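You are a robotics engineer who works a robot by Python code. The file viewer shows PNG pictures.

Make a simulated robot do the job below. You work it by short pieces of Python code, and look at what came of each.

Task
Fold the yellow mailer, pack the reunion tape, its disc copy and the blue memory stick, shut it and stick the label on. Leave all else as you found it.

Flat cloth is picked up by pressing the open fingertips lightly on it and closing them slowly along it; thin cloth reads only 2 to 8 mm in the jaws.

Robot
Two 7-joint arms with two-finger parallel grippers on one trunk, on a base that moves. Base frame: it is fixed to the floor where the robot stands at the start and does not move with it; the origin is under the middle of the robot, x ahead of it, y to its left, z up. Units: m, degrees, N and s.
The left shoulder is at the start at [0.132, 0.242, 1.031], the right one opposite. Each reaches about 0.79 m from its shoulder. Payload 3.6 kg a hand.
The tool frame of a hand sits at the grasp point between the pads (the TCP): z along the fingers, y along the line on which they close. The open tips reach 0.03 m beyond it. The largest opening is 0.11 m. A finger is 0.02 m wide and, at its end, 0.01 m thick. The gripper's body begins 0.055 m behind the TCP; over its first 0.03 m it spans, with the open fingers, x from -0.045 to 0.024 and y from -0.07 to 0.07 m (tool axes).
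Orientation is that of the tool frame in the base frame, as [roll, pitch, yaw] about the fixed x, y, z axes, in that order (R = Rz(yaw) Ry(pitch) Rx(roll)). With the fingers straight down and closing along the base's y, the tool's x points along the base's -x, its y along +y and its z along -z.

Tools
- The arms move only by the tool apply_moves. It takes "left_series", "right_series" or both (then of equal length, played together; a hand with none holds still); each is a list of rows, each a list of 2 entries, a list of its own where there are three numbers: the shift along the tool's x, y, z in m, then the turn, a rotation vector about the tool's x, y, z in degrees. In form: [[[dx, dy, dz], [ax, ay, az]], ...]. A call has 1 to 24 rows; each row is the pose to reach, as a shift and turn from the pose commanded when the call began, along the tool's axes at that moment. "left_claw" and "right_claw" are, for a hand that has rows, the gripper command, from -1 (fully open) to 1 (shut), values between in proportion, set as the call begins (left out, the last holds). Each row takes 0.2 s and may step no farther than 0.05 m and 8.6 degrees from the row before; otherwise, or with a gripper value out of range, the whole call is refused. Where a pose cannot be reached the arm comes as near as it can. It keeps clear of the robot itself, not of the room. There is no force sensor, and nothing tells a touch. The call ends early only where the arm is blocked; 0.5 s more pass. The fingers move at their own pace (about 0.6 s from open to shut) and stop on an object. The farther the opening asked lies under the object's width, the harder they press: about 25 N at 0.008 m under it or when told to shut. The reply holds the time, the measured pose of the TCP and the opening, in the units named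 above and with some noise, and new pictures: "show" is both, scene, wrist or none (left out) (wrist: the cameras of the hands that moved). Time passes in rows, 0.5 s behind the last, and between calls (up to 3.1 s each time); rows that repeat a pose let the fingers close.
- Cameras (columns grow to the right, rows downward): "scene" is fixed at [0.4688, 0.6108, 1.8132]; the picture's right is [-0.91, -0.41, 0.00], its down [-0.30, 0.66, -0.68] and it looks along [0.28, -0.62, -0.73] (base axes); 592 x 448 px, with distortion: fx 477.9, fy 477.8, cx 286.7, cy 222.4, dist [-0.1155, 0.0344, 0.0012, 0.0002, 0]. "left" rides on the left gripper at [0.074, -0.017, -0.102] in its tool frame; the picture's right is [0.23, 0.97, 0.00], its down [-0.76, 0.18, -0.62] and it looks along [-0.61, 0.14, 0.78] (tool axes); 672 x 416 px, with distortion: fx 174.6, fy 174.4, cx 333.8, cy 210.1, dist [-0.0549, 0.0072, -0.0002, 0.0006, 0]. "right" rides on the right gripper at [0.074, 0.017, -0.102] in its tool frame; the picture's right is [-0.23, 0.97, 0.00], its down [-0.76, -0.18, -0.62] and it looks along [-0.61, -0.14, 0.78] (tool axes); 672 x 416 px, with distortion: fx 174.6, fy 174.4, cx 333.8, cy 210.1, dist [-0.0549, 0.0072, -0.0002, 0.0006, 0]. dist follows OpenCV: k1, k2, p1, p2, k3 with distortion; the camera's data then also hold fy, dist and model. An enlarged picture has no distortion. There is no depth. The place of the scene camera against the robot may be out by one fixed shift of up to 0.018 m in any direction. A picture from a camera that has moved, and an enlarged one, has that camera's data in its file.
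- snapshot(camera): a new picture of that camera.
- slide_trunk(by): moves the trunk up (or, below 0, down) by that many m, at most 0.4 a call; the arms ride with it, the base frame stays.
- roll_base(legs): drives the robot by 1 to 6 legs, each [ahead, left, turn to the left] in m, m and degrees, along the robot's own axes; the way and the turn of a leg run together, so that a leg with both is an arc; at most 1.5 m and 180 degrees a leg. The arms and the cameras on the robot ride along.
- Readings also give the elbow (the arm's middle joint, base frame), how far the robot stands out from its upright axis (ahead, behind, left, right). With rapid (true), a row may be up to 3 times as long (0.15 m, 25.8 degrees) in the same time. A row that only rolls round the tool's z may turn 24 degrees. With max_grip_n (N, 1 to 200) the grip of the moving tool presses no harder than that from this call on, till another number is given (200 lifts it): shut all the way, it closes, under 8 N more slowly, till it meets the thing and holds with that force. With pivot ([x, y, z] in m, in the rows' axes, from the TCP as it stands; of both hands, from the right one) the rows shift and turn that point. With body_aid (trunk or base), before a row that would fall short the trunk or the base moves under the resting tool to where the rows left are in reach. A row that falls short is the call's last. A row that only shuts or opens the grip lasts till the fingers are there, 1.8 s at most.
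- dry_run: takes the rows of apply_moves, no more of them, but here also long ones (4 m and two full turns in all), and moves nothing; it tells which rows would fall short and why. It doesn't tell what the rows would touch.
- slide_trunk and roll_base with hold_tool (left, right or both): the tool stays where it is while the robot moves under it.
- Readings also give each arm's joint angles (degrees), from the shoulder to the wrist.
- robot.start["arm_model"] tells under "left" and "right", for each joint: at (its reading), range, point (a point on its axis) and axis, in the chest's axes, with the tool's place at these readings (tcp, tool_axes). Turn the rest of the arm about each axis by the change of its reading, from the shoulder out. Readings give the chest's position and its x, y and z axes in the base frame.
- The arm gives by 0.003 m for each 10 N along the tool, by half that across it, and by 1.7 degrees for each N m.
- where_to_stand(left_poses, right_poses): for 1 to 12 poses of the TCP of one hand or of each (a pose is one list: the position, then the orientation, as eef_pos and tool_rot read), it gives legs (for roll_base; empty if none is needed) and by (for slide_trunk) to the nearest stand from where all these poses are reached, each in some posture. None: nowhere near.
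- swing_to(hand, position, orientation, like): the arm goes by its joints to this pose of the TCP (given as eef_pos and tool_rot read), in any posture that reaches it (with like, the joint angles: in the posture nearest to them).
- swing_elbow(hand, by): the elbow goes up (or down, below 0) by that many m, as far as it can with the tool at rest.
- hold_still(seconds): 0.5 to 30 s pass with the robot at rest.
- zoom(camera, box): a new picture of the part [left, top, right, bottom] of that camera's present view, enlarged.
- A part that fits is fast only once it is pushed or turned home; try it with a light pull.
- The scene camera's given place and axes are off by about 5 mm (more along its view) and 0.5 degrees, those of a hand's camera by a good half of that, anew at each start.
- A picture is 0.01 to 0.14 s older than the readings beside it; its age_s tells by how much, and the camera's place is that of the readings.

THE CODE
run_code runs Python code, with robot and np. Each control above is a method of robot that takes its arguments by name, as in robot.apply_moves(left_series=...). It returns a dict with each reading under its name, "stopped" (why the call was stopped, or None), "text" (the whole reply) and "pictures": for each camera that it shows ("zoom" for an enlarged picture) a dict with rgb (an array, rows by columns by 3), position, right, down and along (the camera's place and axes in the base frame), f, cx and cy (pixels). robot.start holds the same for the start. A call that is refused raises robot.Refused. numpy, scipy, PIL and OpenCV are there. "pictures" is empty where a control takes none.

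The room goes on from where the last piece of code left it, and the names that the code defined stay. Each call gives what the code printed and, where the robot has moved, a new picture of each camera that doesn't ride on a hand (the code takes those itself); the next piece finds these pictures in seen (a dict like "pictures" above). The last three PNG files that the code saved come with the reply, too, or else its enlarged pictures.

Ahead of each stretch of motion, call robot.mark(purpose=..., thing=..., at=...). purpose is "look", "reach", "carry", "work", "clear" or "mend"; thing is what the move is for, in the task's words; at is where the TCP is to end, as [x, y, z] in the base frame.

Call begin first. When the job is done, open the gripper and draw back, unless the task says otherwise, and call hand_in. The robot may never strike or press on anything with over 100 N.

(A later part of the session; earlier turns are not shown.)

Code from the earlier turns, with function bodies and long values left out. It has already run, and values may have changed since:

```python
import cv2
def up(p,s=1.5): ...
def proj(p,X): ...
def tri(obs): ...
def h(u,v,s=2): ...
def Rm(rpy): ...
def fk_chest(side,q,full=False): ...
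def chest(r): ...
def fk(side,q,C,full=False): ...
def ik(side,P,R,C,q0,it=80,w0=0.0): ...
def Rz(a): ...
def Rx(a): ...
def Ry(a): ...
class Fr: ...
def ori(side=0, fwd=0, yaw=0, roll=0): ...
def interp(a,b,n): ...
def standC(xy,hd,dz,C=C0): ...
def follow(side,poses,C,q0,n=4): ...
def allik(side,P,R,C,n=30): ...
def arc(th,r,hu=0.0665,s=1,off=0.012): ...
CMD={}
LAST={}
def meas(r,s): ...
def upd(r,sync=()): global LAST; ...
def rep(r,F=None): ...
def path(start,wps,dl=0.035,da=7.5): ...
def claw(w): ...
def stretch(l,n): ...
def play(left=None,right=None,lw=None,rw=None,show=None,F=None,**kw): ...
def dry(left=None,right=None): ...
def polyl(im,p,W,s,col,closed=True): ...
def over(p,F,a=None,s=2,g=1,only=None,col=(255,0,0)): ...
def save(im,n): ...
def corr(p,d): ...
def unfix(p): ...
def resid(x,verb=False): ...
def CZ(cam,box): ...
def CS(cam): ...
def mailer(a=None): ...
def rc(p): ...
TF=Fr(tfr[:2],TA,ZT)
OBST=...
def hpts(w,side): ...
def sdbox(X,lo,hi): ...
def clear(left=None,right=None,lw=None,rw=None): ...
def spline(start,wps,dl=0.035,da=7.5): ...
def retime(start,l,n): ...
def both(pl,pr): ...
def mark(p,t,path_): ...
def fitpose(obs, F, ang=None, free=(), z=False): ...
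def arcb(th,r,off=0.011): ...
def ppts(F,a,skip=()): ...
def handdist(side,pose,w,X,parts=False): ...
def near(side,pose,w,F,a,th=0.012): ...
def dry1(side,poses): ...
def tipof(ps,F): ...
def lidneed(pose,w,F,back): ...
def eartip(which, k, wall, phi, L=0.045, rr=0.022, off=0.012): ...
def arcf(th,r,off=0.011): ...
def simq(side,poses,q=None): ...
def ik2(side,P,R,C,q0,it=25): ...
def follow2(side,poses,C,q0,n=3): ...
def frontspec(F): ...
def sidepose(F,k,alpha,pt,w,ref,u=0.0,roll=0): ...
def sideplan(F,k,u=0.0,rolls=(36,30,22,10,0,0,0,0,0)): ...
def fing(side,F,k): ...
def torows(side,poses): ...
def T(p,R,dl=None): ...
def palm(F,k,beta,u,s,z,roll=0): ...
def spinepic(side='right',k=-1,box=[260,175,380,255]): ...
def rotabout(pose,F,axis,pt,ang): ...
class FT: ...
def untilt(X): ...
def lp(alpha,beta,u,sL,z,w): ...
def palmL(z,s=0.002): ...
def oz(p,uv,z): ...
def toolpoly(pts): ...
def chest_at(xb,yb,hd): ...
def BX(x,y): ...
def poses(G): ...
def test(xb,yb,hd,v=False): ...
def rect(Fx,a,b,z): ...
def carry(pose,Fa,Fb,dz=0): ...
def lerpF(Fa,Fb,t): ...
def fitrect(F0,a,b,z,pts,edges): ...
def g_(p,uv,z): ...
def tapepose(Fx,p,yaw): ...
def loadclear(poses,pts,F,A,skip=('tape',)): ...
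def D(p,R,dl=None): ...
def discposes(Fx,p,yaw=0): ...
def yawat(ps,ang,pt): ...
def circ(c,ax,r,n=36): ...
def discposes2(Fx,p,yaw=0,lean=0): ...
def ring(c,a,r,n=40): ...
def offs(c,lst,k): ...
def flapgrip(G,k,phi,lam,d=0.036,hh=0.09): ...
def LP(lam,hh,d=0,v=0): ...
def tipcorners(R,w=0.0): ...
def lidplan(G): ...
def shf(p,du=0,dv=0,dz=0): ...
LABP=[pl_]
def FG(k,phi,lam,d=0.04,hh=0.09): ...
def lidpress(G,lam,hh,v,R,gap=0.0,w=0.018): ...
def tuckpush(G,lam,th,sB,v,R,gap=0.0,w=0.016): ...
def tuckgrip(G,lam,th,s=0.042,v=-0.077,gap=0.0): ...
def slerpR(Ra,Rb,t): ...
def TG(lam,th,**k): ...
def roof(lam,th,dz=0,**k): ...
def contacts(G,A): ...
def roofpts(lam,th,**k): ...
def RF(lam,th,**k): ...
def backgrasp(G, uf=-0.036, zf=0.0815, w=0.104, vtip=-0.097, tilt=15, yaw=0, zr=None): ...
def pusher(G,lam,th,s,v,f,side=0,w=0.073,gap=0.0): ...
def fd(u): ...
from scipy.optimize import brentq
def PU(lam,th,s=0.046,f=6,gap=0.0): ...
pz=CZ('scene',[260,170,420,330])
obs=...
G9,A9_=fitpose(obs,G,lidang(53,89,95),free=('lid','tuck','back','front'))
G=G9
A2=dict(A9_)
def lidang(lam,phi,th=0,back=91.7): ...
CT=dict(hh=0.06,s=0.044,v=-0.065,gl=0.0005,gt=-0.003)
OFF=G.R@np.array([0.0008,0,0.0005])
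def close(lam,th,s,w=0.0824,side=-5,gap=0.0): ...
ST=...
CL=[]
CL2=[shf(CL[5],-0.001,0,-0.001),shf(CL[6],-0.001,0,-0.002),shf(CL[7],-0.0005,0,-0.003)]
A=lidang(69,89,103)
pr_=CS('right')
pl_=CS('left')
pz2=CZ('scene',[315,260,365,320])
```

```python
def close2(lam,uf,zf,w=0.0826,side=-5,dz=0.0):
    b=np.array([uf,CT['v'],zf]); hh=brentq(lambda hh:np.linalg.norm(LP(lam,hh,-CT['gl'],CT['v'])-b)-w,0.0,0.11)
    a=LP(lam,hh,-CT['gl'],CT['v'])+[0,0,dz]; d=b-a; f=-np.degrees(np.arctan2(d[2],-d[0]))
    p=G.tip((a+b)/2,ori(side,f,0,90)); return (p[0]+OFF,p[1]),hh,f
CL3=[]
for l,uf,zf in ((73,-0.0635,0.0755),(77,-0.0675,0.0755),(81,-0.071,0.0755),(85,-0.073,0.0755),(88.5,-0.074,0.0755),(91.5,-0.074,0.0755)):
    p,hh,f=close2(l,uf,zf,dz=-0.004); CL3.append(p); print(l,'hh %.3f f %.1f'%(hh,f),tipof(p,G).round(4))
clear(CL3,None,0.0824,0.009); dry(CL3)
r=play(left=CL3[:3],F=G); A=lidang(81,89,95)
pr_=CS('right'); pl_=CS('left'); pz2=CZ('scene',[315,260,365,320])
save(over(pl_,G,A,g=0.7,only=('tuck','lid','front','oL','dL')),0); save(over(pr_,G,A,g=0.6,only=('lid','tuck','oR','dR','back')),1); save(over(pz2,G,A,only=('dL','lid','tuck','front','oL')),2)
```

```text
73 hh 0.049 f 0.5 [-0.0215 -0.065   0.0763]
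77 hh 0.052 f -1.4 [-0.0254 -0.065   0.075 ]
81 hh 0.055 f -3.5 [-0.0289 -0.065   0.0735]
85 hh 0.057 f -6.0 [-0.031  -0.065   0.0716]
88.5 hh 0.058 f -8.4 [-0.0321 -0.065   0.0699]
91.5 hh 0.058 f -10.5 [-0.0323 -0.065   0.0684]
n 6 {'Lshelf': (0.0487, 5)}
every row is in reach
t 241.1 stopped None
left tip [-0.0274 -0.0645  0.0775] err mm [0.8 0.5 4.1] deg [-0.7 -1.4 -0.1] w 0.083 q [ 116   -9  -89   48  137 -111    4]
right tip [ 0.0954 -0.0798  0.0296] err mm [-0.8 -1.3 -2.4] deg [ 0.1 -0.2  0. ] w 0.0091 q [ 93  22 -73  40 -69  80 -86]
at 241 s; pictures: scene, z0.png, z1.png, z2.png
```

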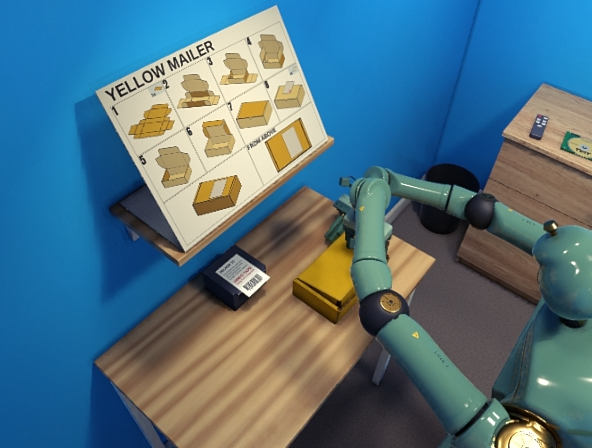

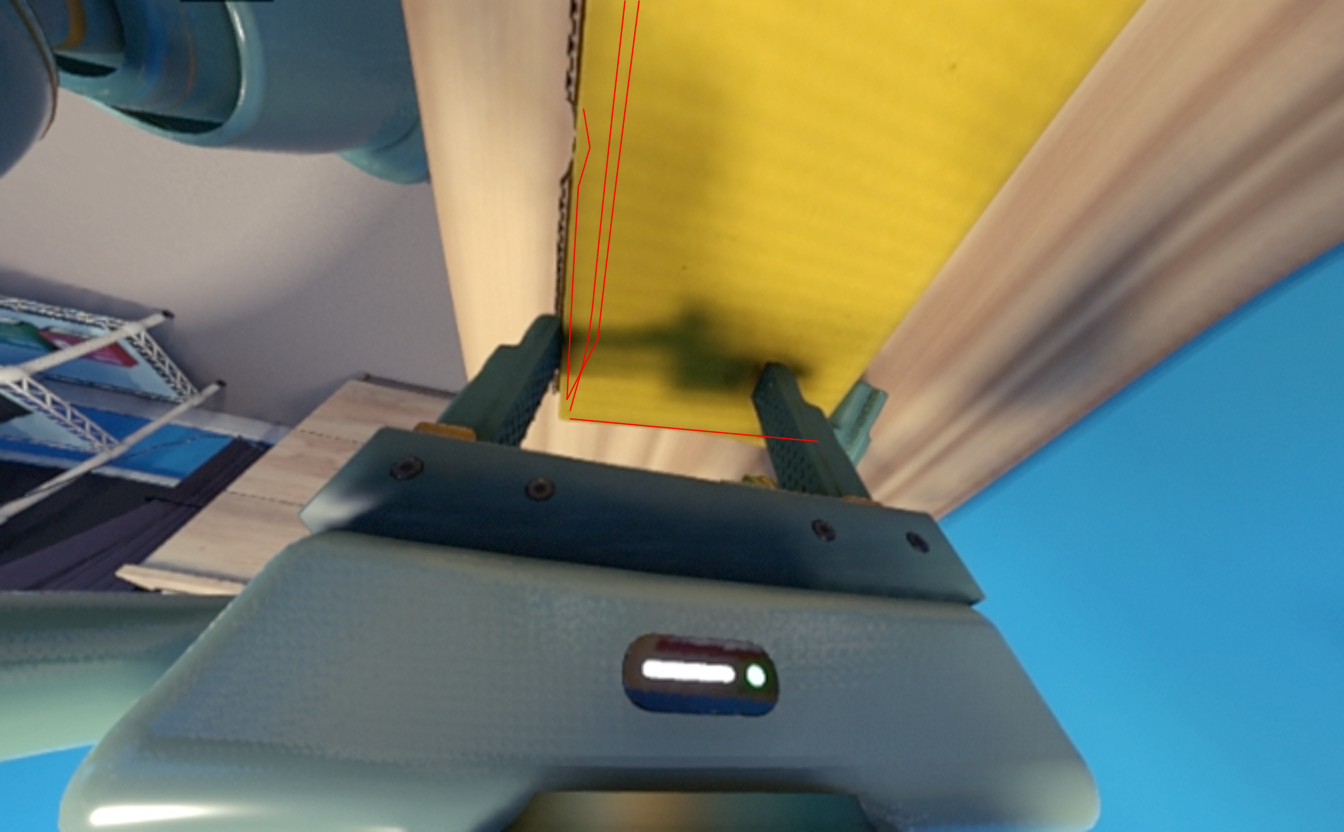

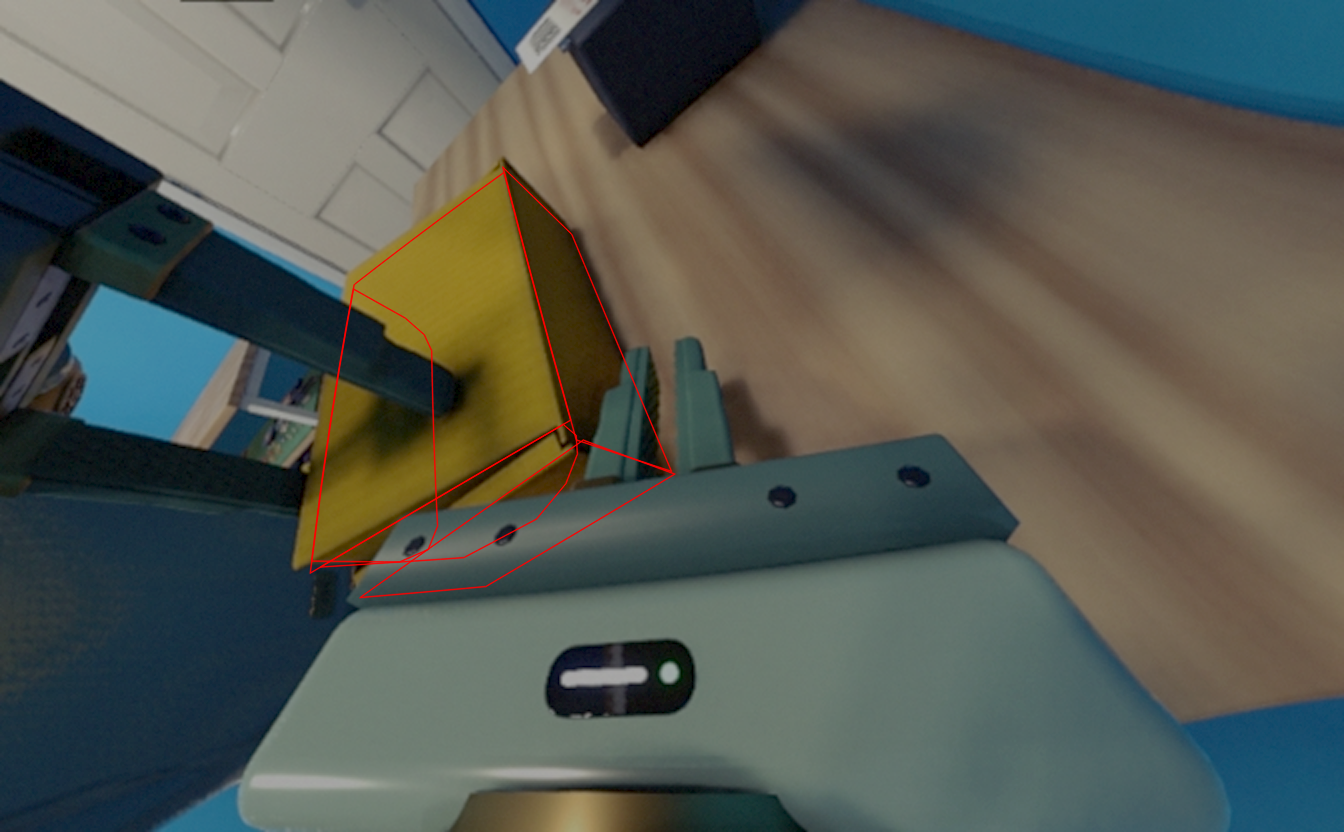

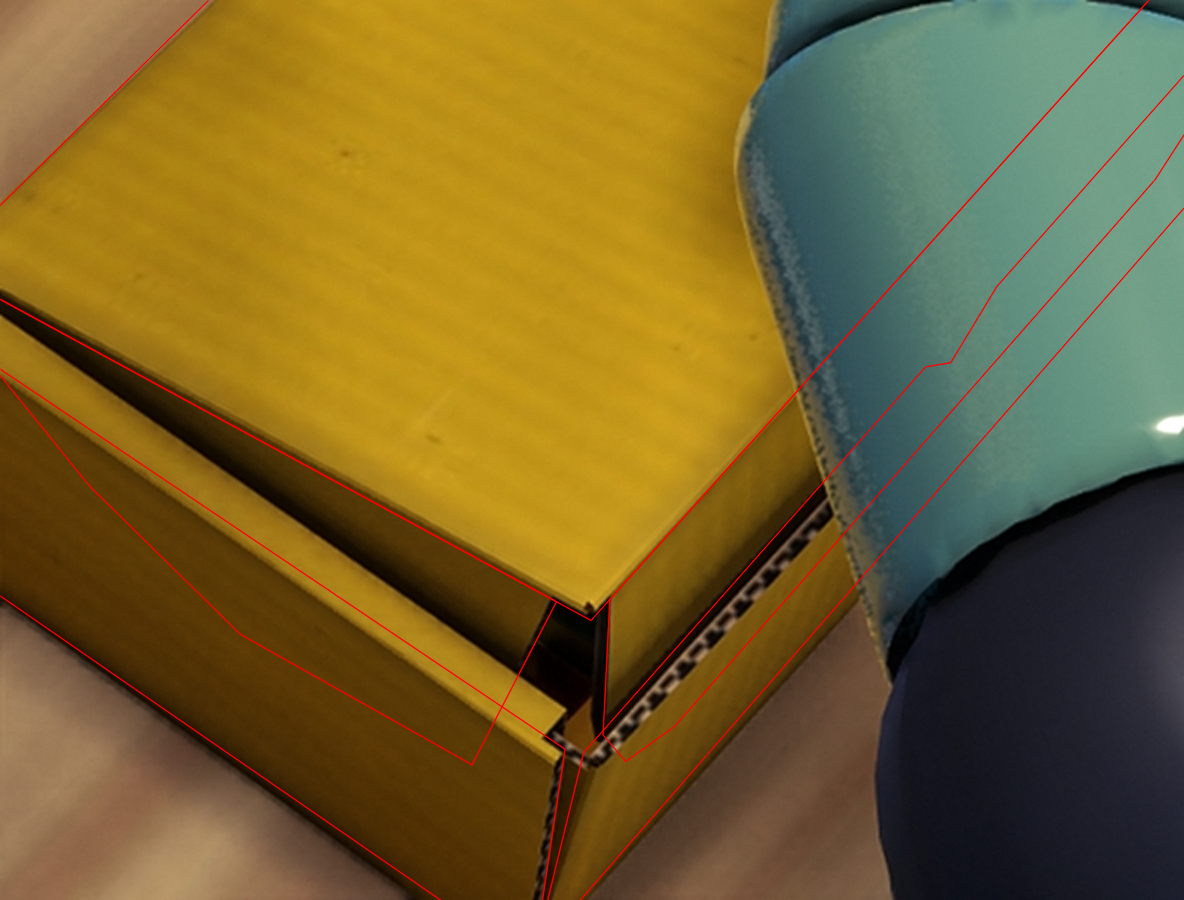

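```python
W2=0.094
def press2(zr,zf,ur=0.0195,side=-5):
    du=np.sqrt(W2**2-(zf-zr)**2); a=np.array([ur,CT['v'],zr]); b=np.array([ur-du,CT['v'],zf]); f=-np.degrees(np.arctan2(zf-zr,du))
    p=G.tip((a+b)/2,ori(side,f,0,90)); return p
print(tipof(CMD['left'],G), [G.b(CMD['left'][0]+CMD['left'][1]@np.array([0,k*0.0413,0.03])).round(4) for k in(1,-1)])
CL4=[press2(0.0685,0.076,0.018),press2(0.065,0.0755,0.018),press2(0.062,0.0745,0.018),press2(0.0595,0.0735,0.018)]
dry(CL4)
r=play(left=CL4,lw=W2,F=G); A=lidang(90,89,88)
pr_=CS('right'); pl_=CS('left'); pz2=CZ('scene',[315,270,365,330])
save(over(pl_,G,A,g=0.7,only=('lid','front','oL')),0); save(over(pr_,G,A,g=0.6,only=('lid','oR','back')),1); save(over(pz2,G,A,only=('lid','front','oL')),2)
```

```text
[-0.0289 -0.065   0.0735] [array([ 0.0123, -0.065 ,  0.0709]), array([-0.0701, -0.065 ,  0.076 ])]
every row is in reach
t 242.5 stopped None
left tip [-0.0281 -0.0639  0.0732] err mm [0.1 1.2 6.8] deg [-0.4 -1.  -0. ] w 0.0933 q [ 115  -13  -88   36  142 -118    1]
right tip [ 0.0953 -0.0796  0.0309] err mm [-0.8 -1.1 -1.1] deg [-0.  -0.1  0. ] w 0.0088 q [ 93  22 -73  39 -69  80 -86]
at 242 s; pictures: scene, z0.png, z1.png, z2.png
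```

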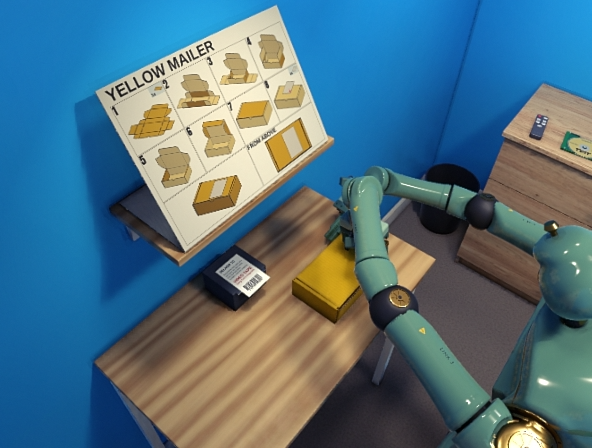

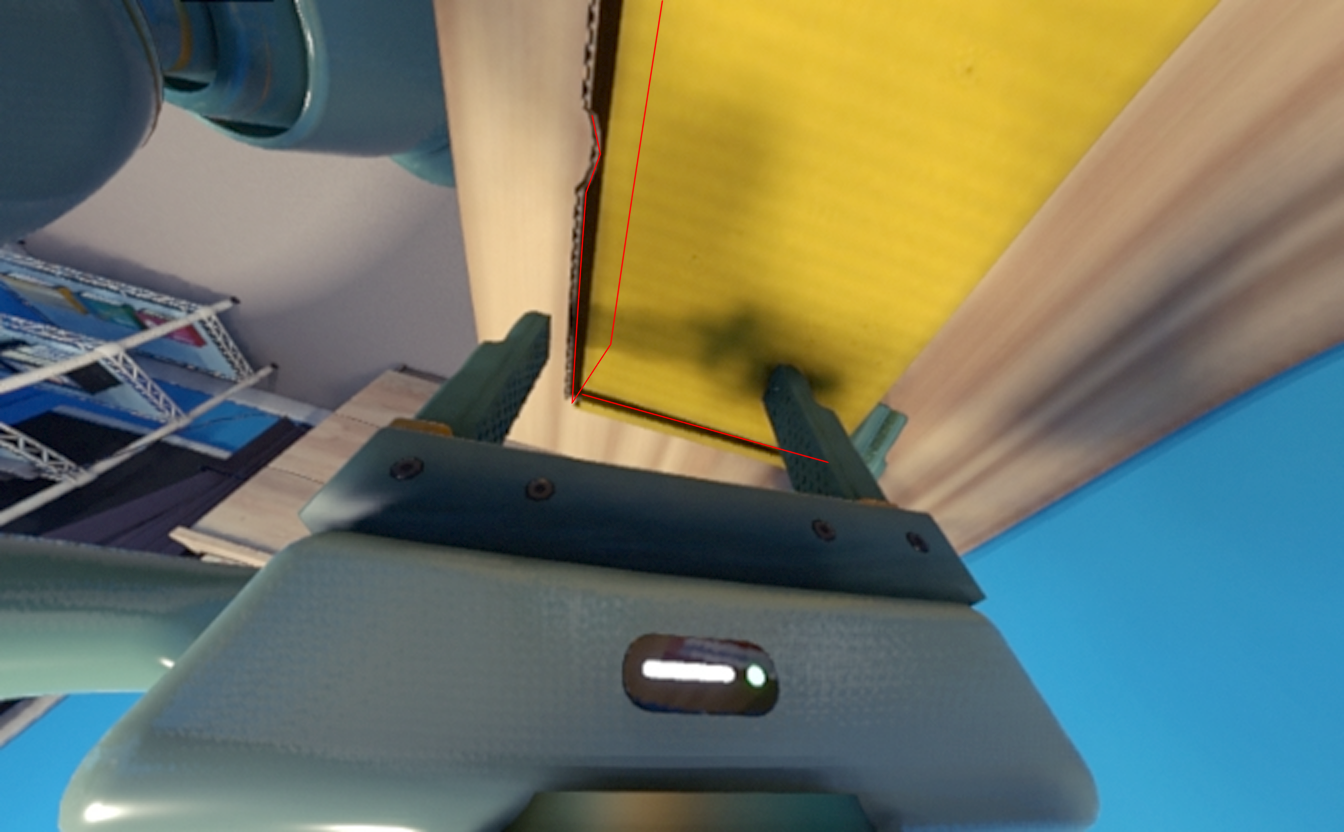

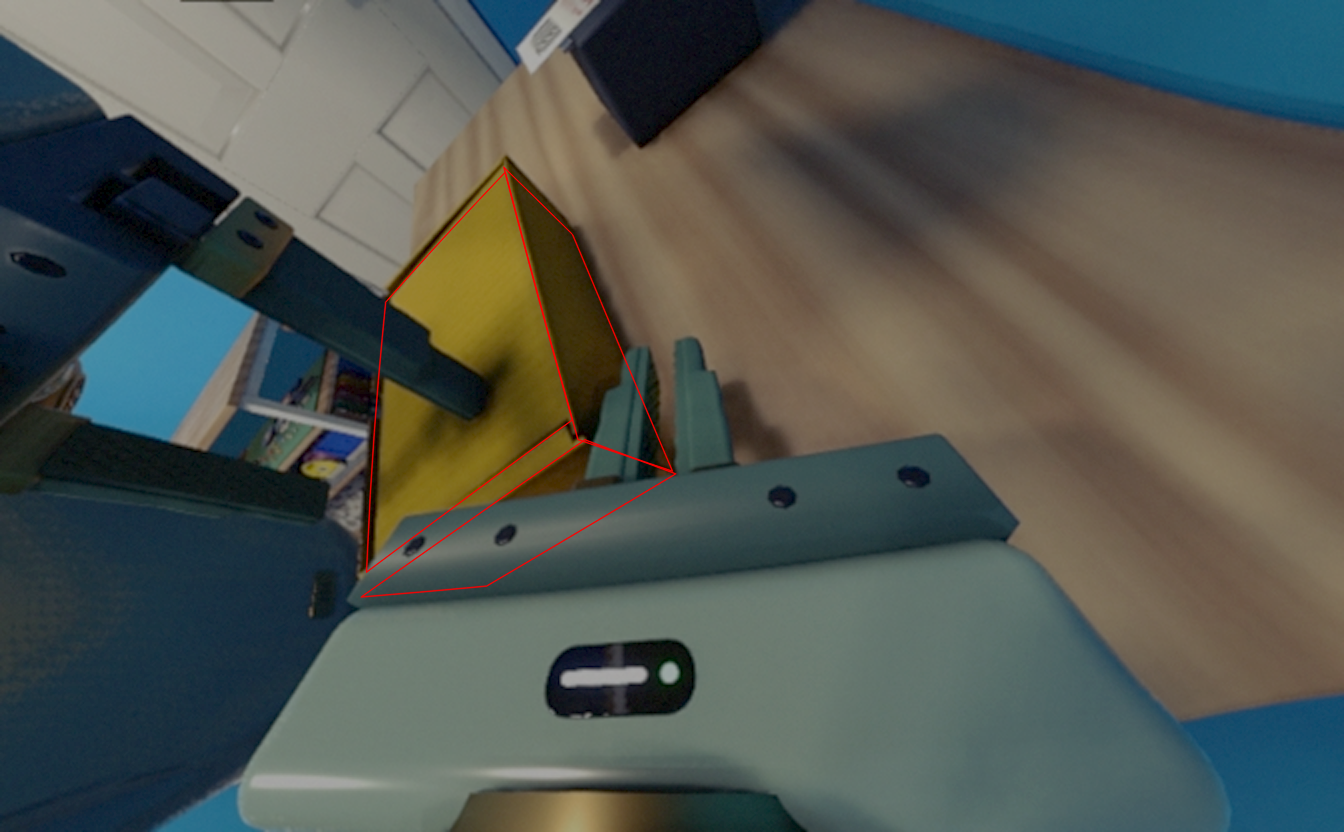

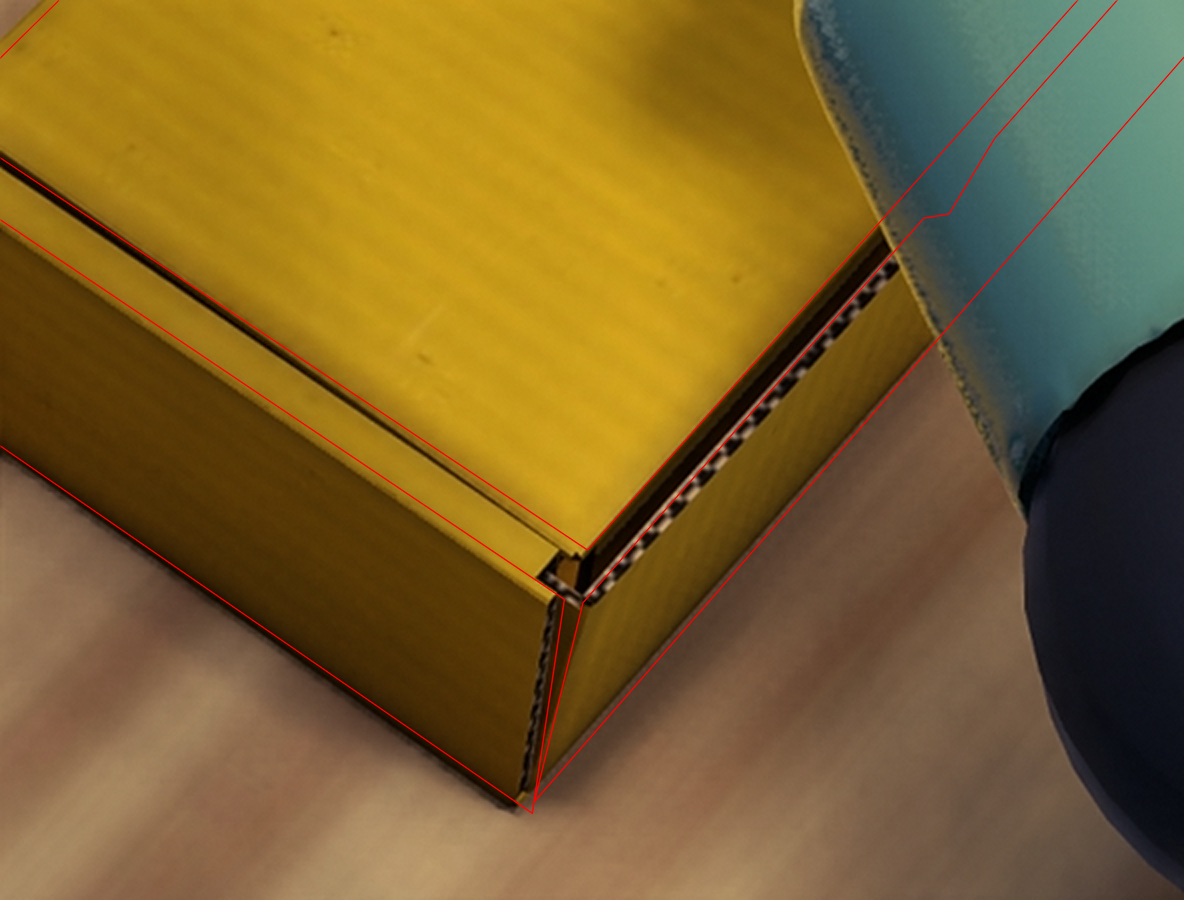

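```python
p1=CZ('scene',[255,105,325,180]); save(up(p1,2),0)
p2=CZ('scene',[185,165,250,225]); save(up(p2,2),1)
p3=CZ('scene',[195,238,280,316]); save(up(p3,2),2)
```

```text
at 242 s; pictures: z0.png, z1.png, z2.png
```

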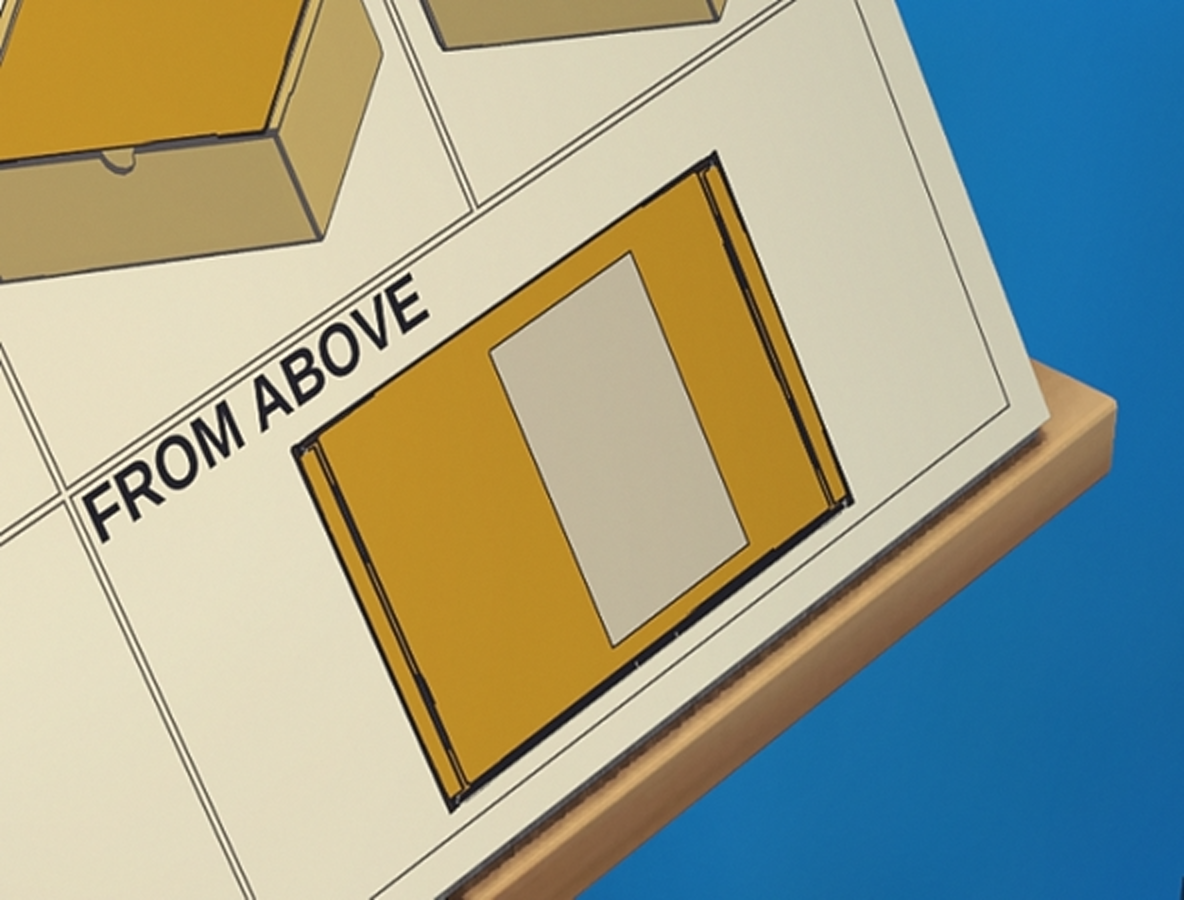

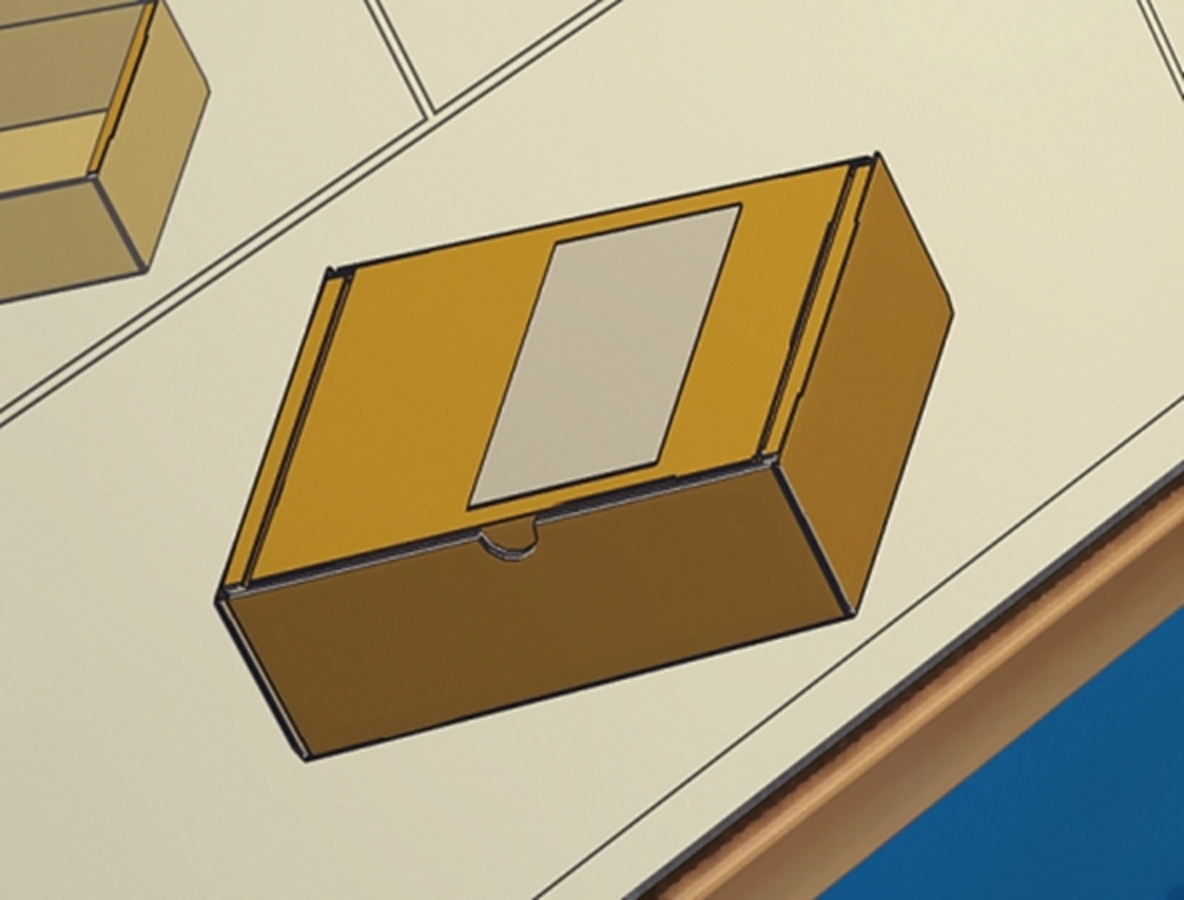

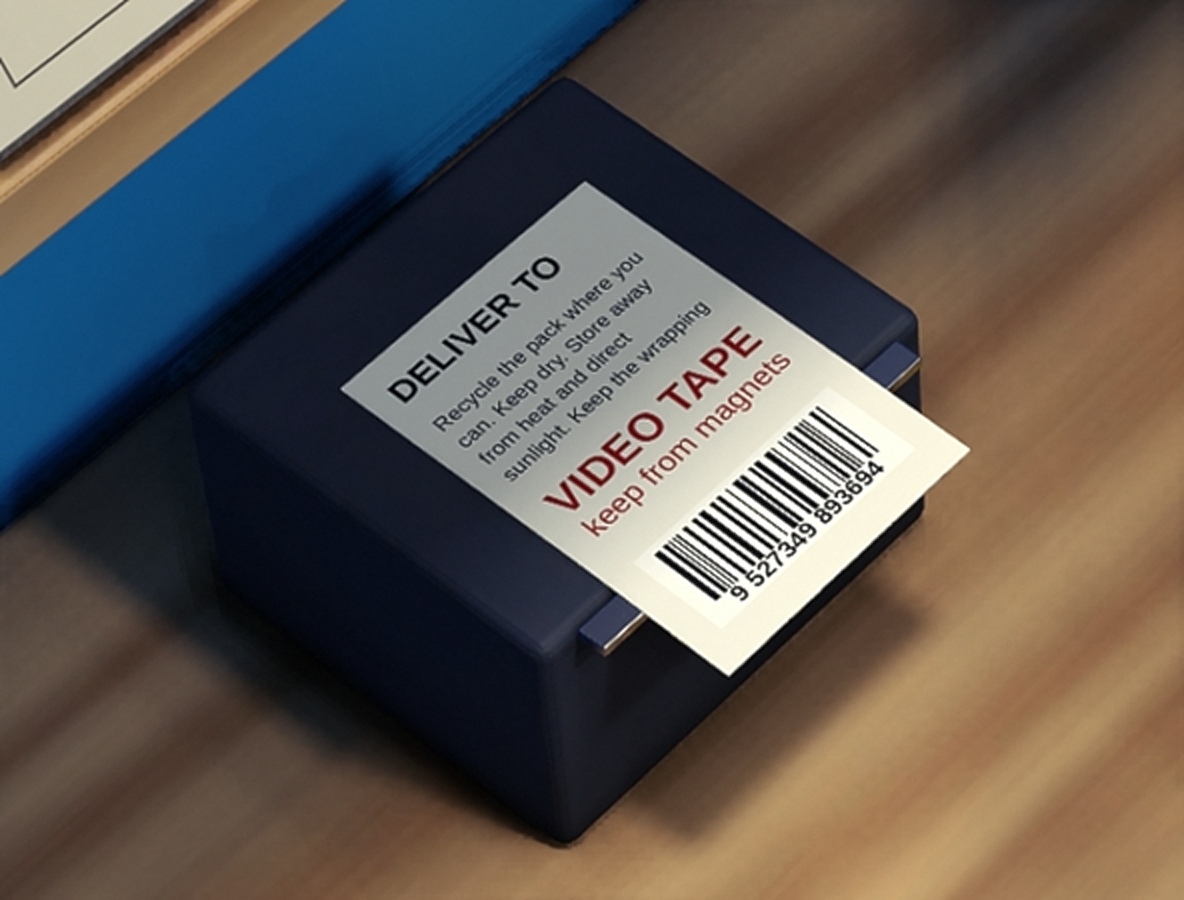

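```python
Hm=cv2.getPerspectiveTransform(np.float32([[293,450],[717,153],[852,502],[451,811]]),np.float32([[0.0705,0.1125],[0.0705,-0.1125],[-0.0715,-0.1125],[-0.0715,0.1125]]))
q=cv2.perspectiveTransform(np.float32([[[489,351],[631,251],[748,544],[613,646]]]),Hm)[0]; print(q.round(4),q.mean(0).round(4))
# label corners: rear-left, rear-right, front-right, front-left
sc=[(341,388),(586,181),(970,450),(730,676)]
la=[(957,215),(893,318),(766,286),(811,167)]; lb=[(1009,230),(931,346),(784,313),(845,173)]
LC=[]
for a,b,c in zip(sc,la,lb):
    o=tri([(p3,h(*a)),(LABP[0],h(*b)),(LABP[1],h(*c))]); LC.append(o[0] if isinstance(o,tuple) else o); print(TF.b(LC[-1]).round(4),o[1:] if isinstance(o,tuple) else '')
LC=np.array(LC)
for z in (0.072,0.074,0.076): print(z,[TF.b(oz(p3,a,z))[:2].round(4).tolist() for a in sc], [TF.b(oz(LABP[1],a,z))[:2].round(4).tolist() for a in lb])
print('lip',[TF.b(oz(p3,a,0.072)).round(4) for a in ((602,650),(921,358),(578,630))])
```

```text
[[ 0.059   0.0185]
 [ 0.0589 -0.058 ]
 [-0.0594 -0.0582]
 [-0.059   0.0179]] [-0.0001 -0.0199]
[0.3805 0.4608 0.08  ] (array([0.0023, 0.0007, 0.0017]),)
[0.3803 0.3859 0.0822] (array([0.0013, 0.0015, 0.0015]),)
[0.2683 0.3852 0.0821] (array([0.0007, 0.0004, 0.0009]),)
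[0.2679 0.4596 0.0812] (array([0.0003, 0.0009, 0.001 ]),)
0.072 [[0.388, 0.4554], [0.388, 0.3793], [0.2727, 0.3797], [0.2722, 0.4555]] [[0.3867, 0.4621], [0.3912, 0.3843], [0.274, 0.3826], [0.2733, 0.4609]]
0.074 [[0.3868, 0.4563], [0.3868, 0.3804], [0.2717, 0.3807], [0.2712, 0.4564]] [[0.3847, 0.462], [0.3891, 0.3849], [0.273, 0.3832], [0.2723, 0.4608]]
0.076 [[0.3855, 0.4573], [0.3855, 0.3814], [0.2707, 0.3818], [0.2702, 0.4574]] [[0.3826, 0.4619], [0.387, 0.3855], [0.272, 0.3838], [0.2713, 0.4606]]
lip [array([0.2971, 0.468 , 0.072 ]), array([0.2973, 0.3679, 0.072 ]), array([0.3044, 0.4676, 0.072 ])]
at 242 s; pictures: none, as the robot has not moved
```

```python
c0=CMD['left']; R0c=G.R.T@c0[1]
pl=spline(c0,[shf(c0,0,0,0.012)+(0.007,),T((-0.032,-0.05,0.105),ori(-4,0,0,90),0.02),T((-0.04,0.0,0.125),ori(-2,14,0,90))],dl=0.03)
mark('clear','mailer lid',pl)
r=play(left=pl,F=G)
pr_=CS('right'); pl_=CS('left'); pz2=CZ('scene',[280,215,400,335])
save(over(pl_,G,A,g=0.7,only=('lid','front','oL')),0); save(over(pr_,G,A,g=0.6,only=('lid','oR','back')),1); save(over(pz2,G,A,only=('lid','front','oL')),2)
```

```text
t 244.2 stopped None
left tip [-0.0396  0.0012  0.126 ] err mm [0.7 1.1 1. ] deg [-0.2 -0.1 -0.1] w 0.0938 q [ 122   10  -88   83  125 -109   19]
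right tip [ 0.0961 -0.0802  0.0303] err mm [-0.2 -1.9 -1.8] deg [ 0.2 -0.2  0.1] w 0.0088 q [ 94  23 -73  40 -69  80 -86]
at 244 s; pictures: scene, z0.png, z1.png, z2.png
```

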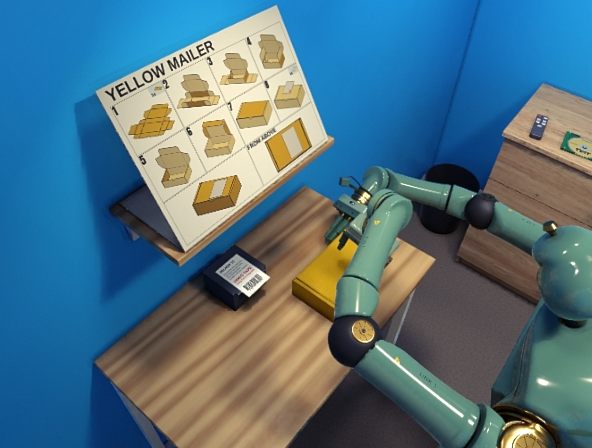

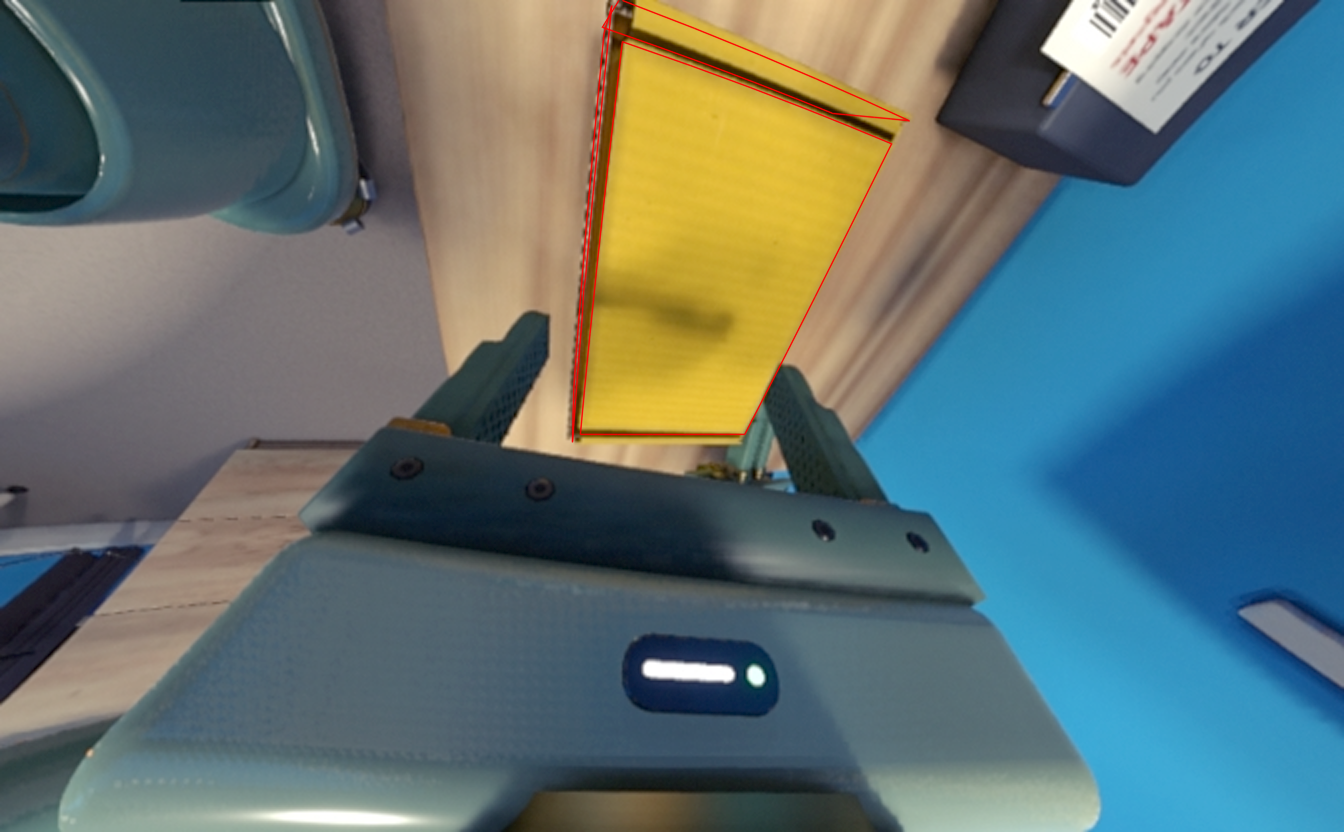

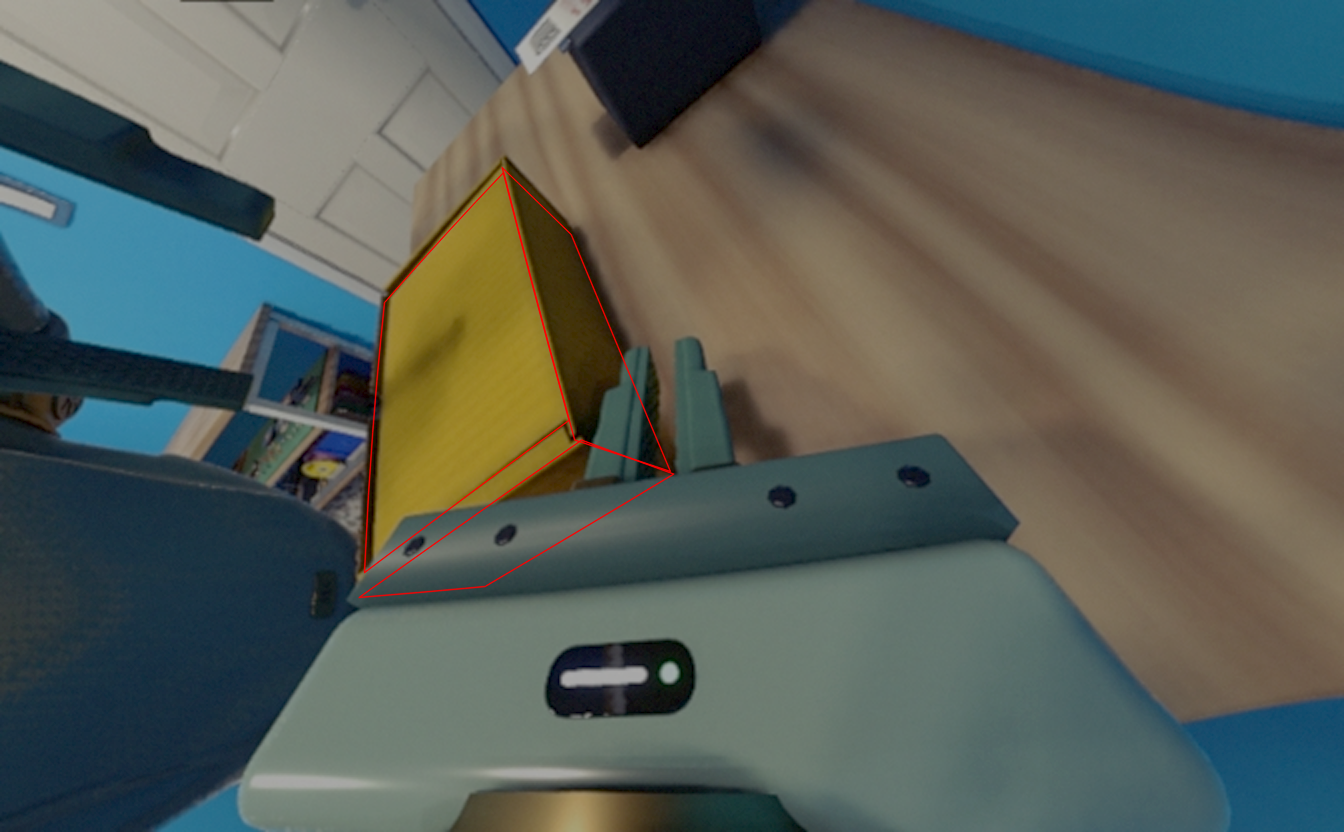

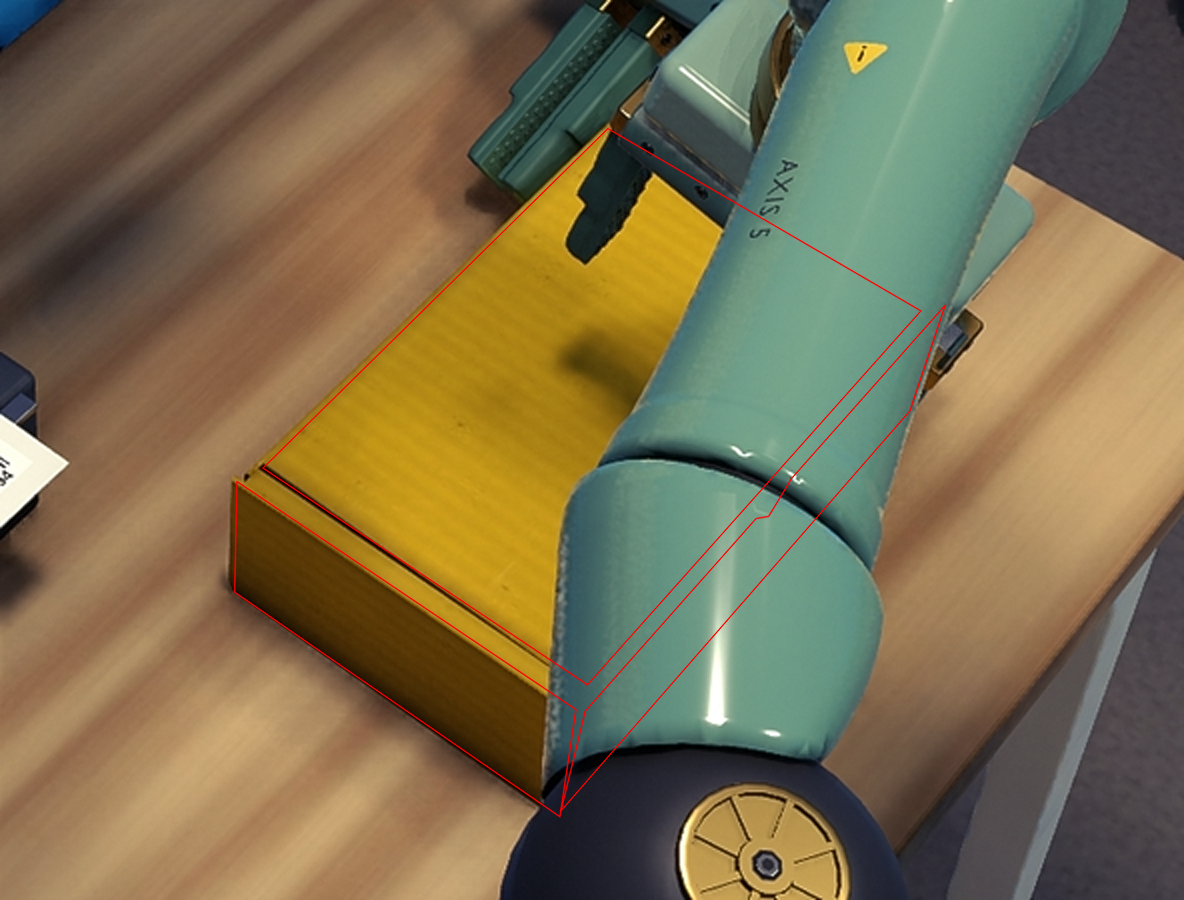

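```python
print(LC)
print(OBST)
ps=CS('scene'); save(up(ps,2),0)
```

```text
[[ 0.9211  0.0422  0.8788]
 [ 0.9015 -0.0301  0.8811]
 [ 0.7932 -0.0018  0.8809]
 [ 0.812   0.0703  0.8801]]
{'table': (<Fr object at 0x7f6ba19d2e10>, [0, 0, -0.03], [0.463, 0.793, 0]), 'disp': (<Fr object at 0x7f6ba19d2e10>, [0.3, 0.358, 0], [0.415, 0.481, 0.076]), 'shelf': (<Fr object at 0x7f6ba19d2e10>, [0.273, 0.147, 0.335], [0.48, 0.616, 0.7]), 'wall': (<Fr object at 0x7f6ba19d2e10>, [0.475, -1, -1], [1, 2, 1]), 'label': (<Fr object at 0x7f6ba19d2e10>, [0.268, 0.375, 0.07], [0.39, 0.462, 0.077])}
at 244 s; pictures: z0.png
```

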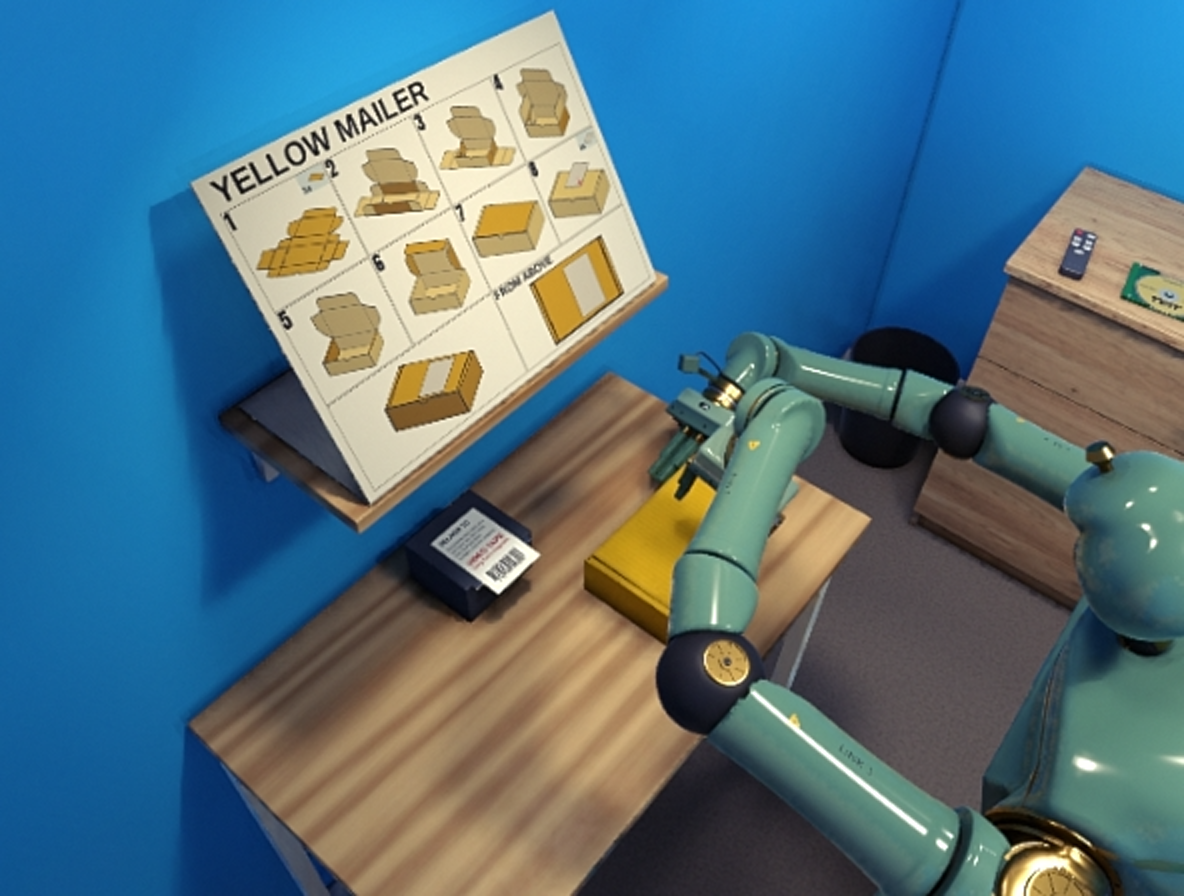

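```python
zs=CZ('scene',[190,230,290,320]); save(up(zs,2),0)
pl=CS('left'); pr=CS('right'); save(up(pl,2),1); save(up(pr,2),2)
print(TF.b(LC))
for k,p in (('s',zs),('l',pl),('r',pr)): print(k,TF.b(p['position']),(proj(p,LC)+.5)*2-.5)
print(LAST['text'])
```

```text
[[0.3805 0.4608 0.08  ]
 [0.3803 0.3859 0.0822]
 [0.2683 0.3852 0.0821]
 [0.2679 0.4596 0.0812]]
s [-0.2114  0.8969  1.0225] [[351.8658 425.1068]
 [562.8703 241.3386]
 [892.7523 468.1933]
 [686.5689 664.5663]]
l [0.072  0.3135 0.2447] [[1547.3985 -234.9804]
 [1173.3058  125.1813]
 [1061.1848   39.7465]
 [1611.6311 -695.401 ]]
r [0.2851 0.0671 0.1469] [[622.4641 -74.1614]
 [657.1905 -74.8905]
 [519.4827  72.6937]
 [507.9089  49.7263]]
t: 244.2
left_eef_pos: [0.6053, -0.1042, 0.9539]
left_tool_rot: [165.8, 2.1, 74.7]
left_width: 0.0938
left_joint angles: [122.3, 9.5, -88.4, 82.8, 125.0, -108.7, 18.9]
left_elbow: [0.5274, 0.2036, 1.1044]
right_eef_pos: [0.7125, -0.2448, 0.8431]
right_tool_rot: [-148.3, -56.8, 31.0]
right_width: 0.0088
right_joint angles: [93.5, 22.6, -73.0, 39.9, -68.9, 80.2, -85.9]
right_elbow: [0.3603, -0.3748, 0.9601]
left joints allow a turn about the tool's z of: [220.0, -190.0]
trunk travel left (down, up): [-0.148, 0.615]
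robot x, y, heading: [0.0369, 0.0653, -15.3]
stands out: [0.784, 0.326, 0.323, 0.404]
chest position: [0.1519, 0.0312, 1.0344]
chest axes: [[0.9151, -0.2498, -0.3165], [0.2634, 0.9647, 0.0003], [0.3052, -0.0837, 0.9486]]
at 244 s; pictures: z0.png, z1.png, z2.png
```

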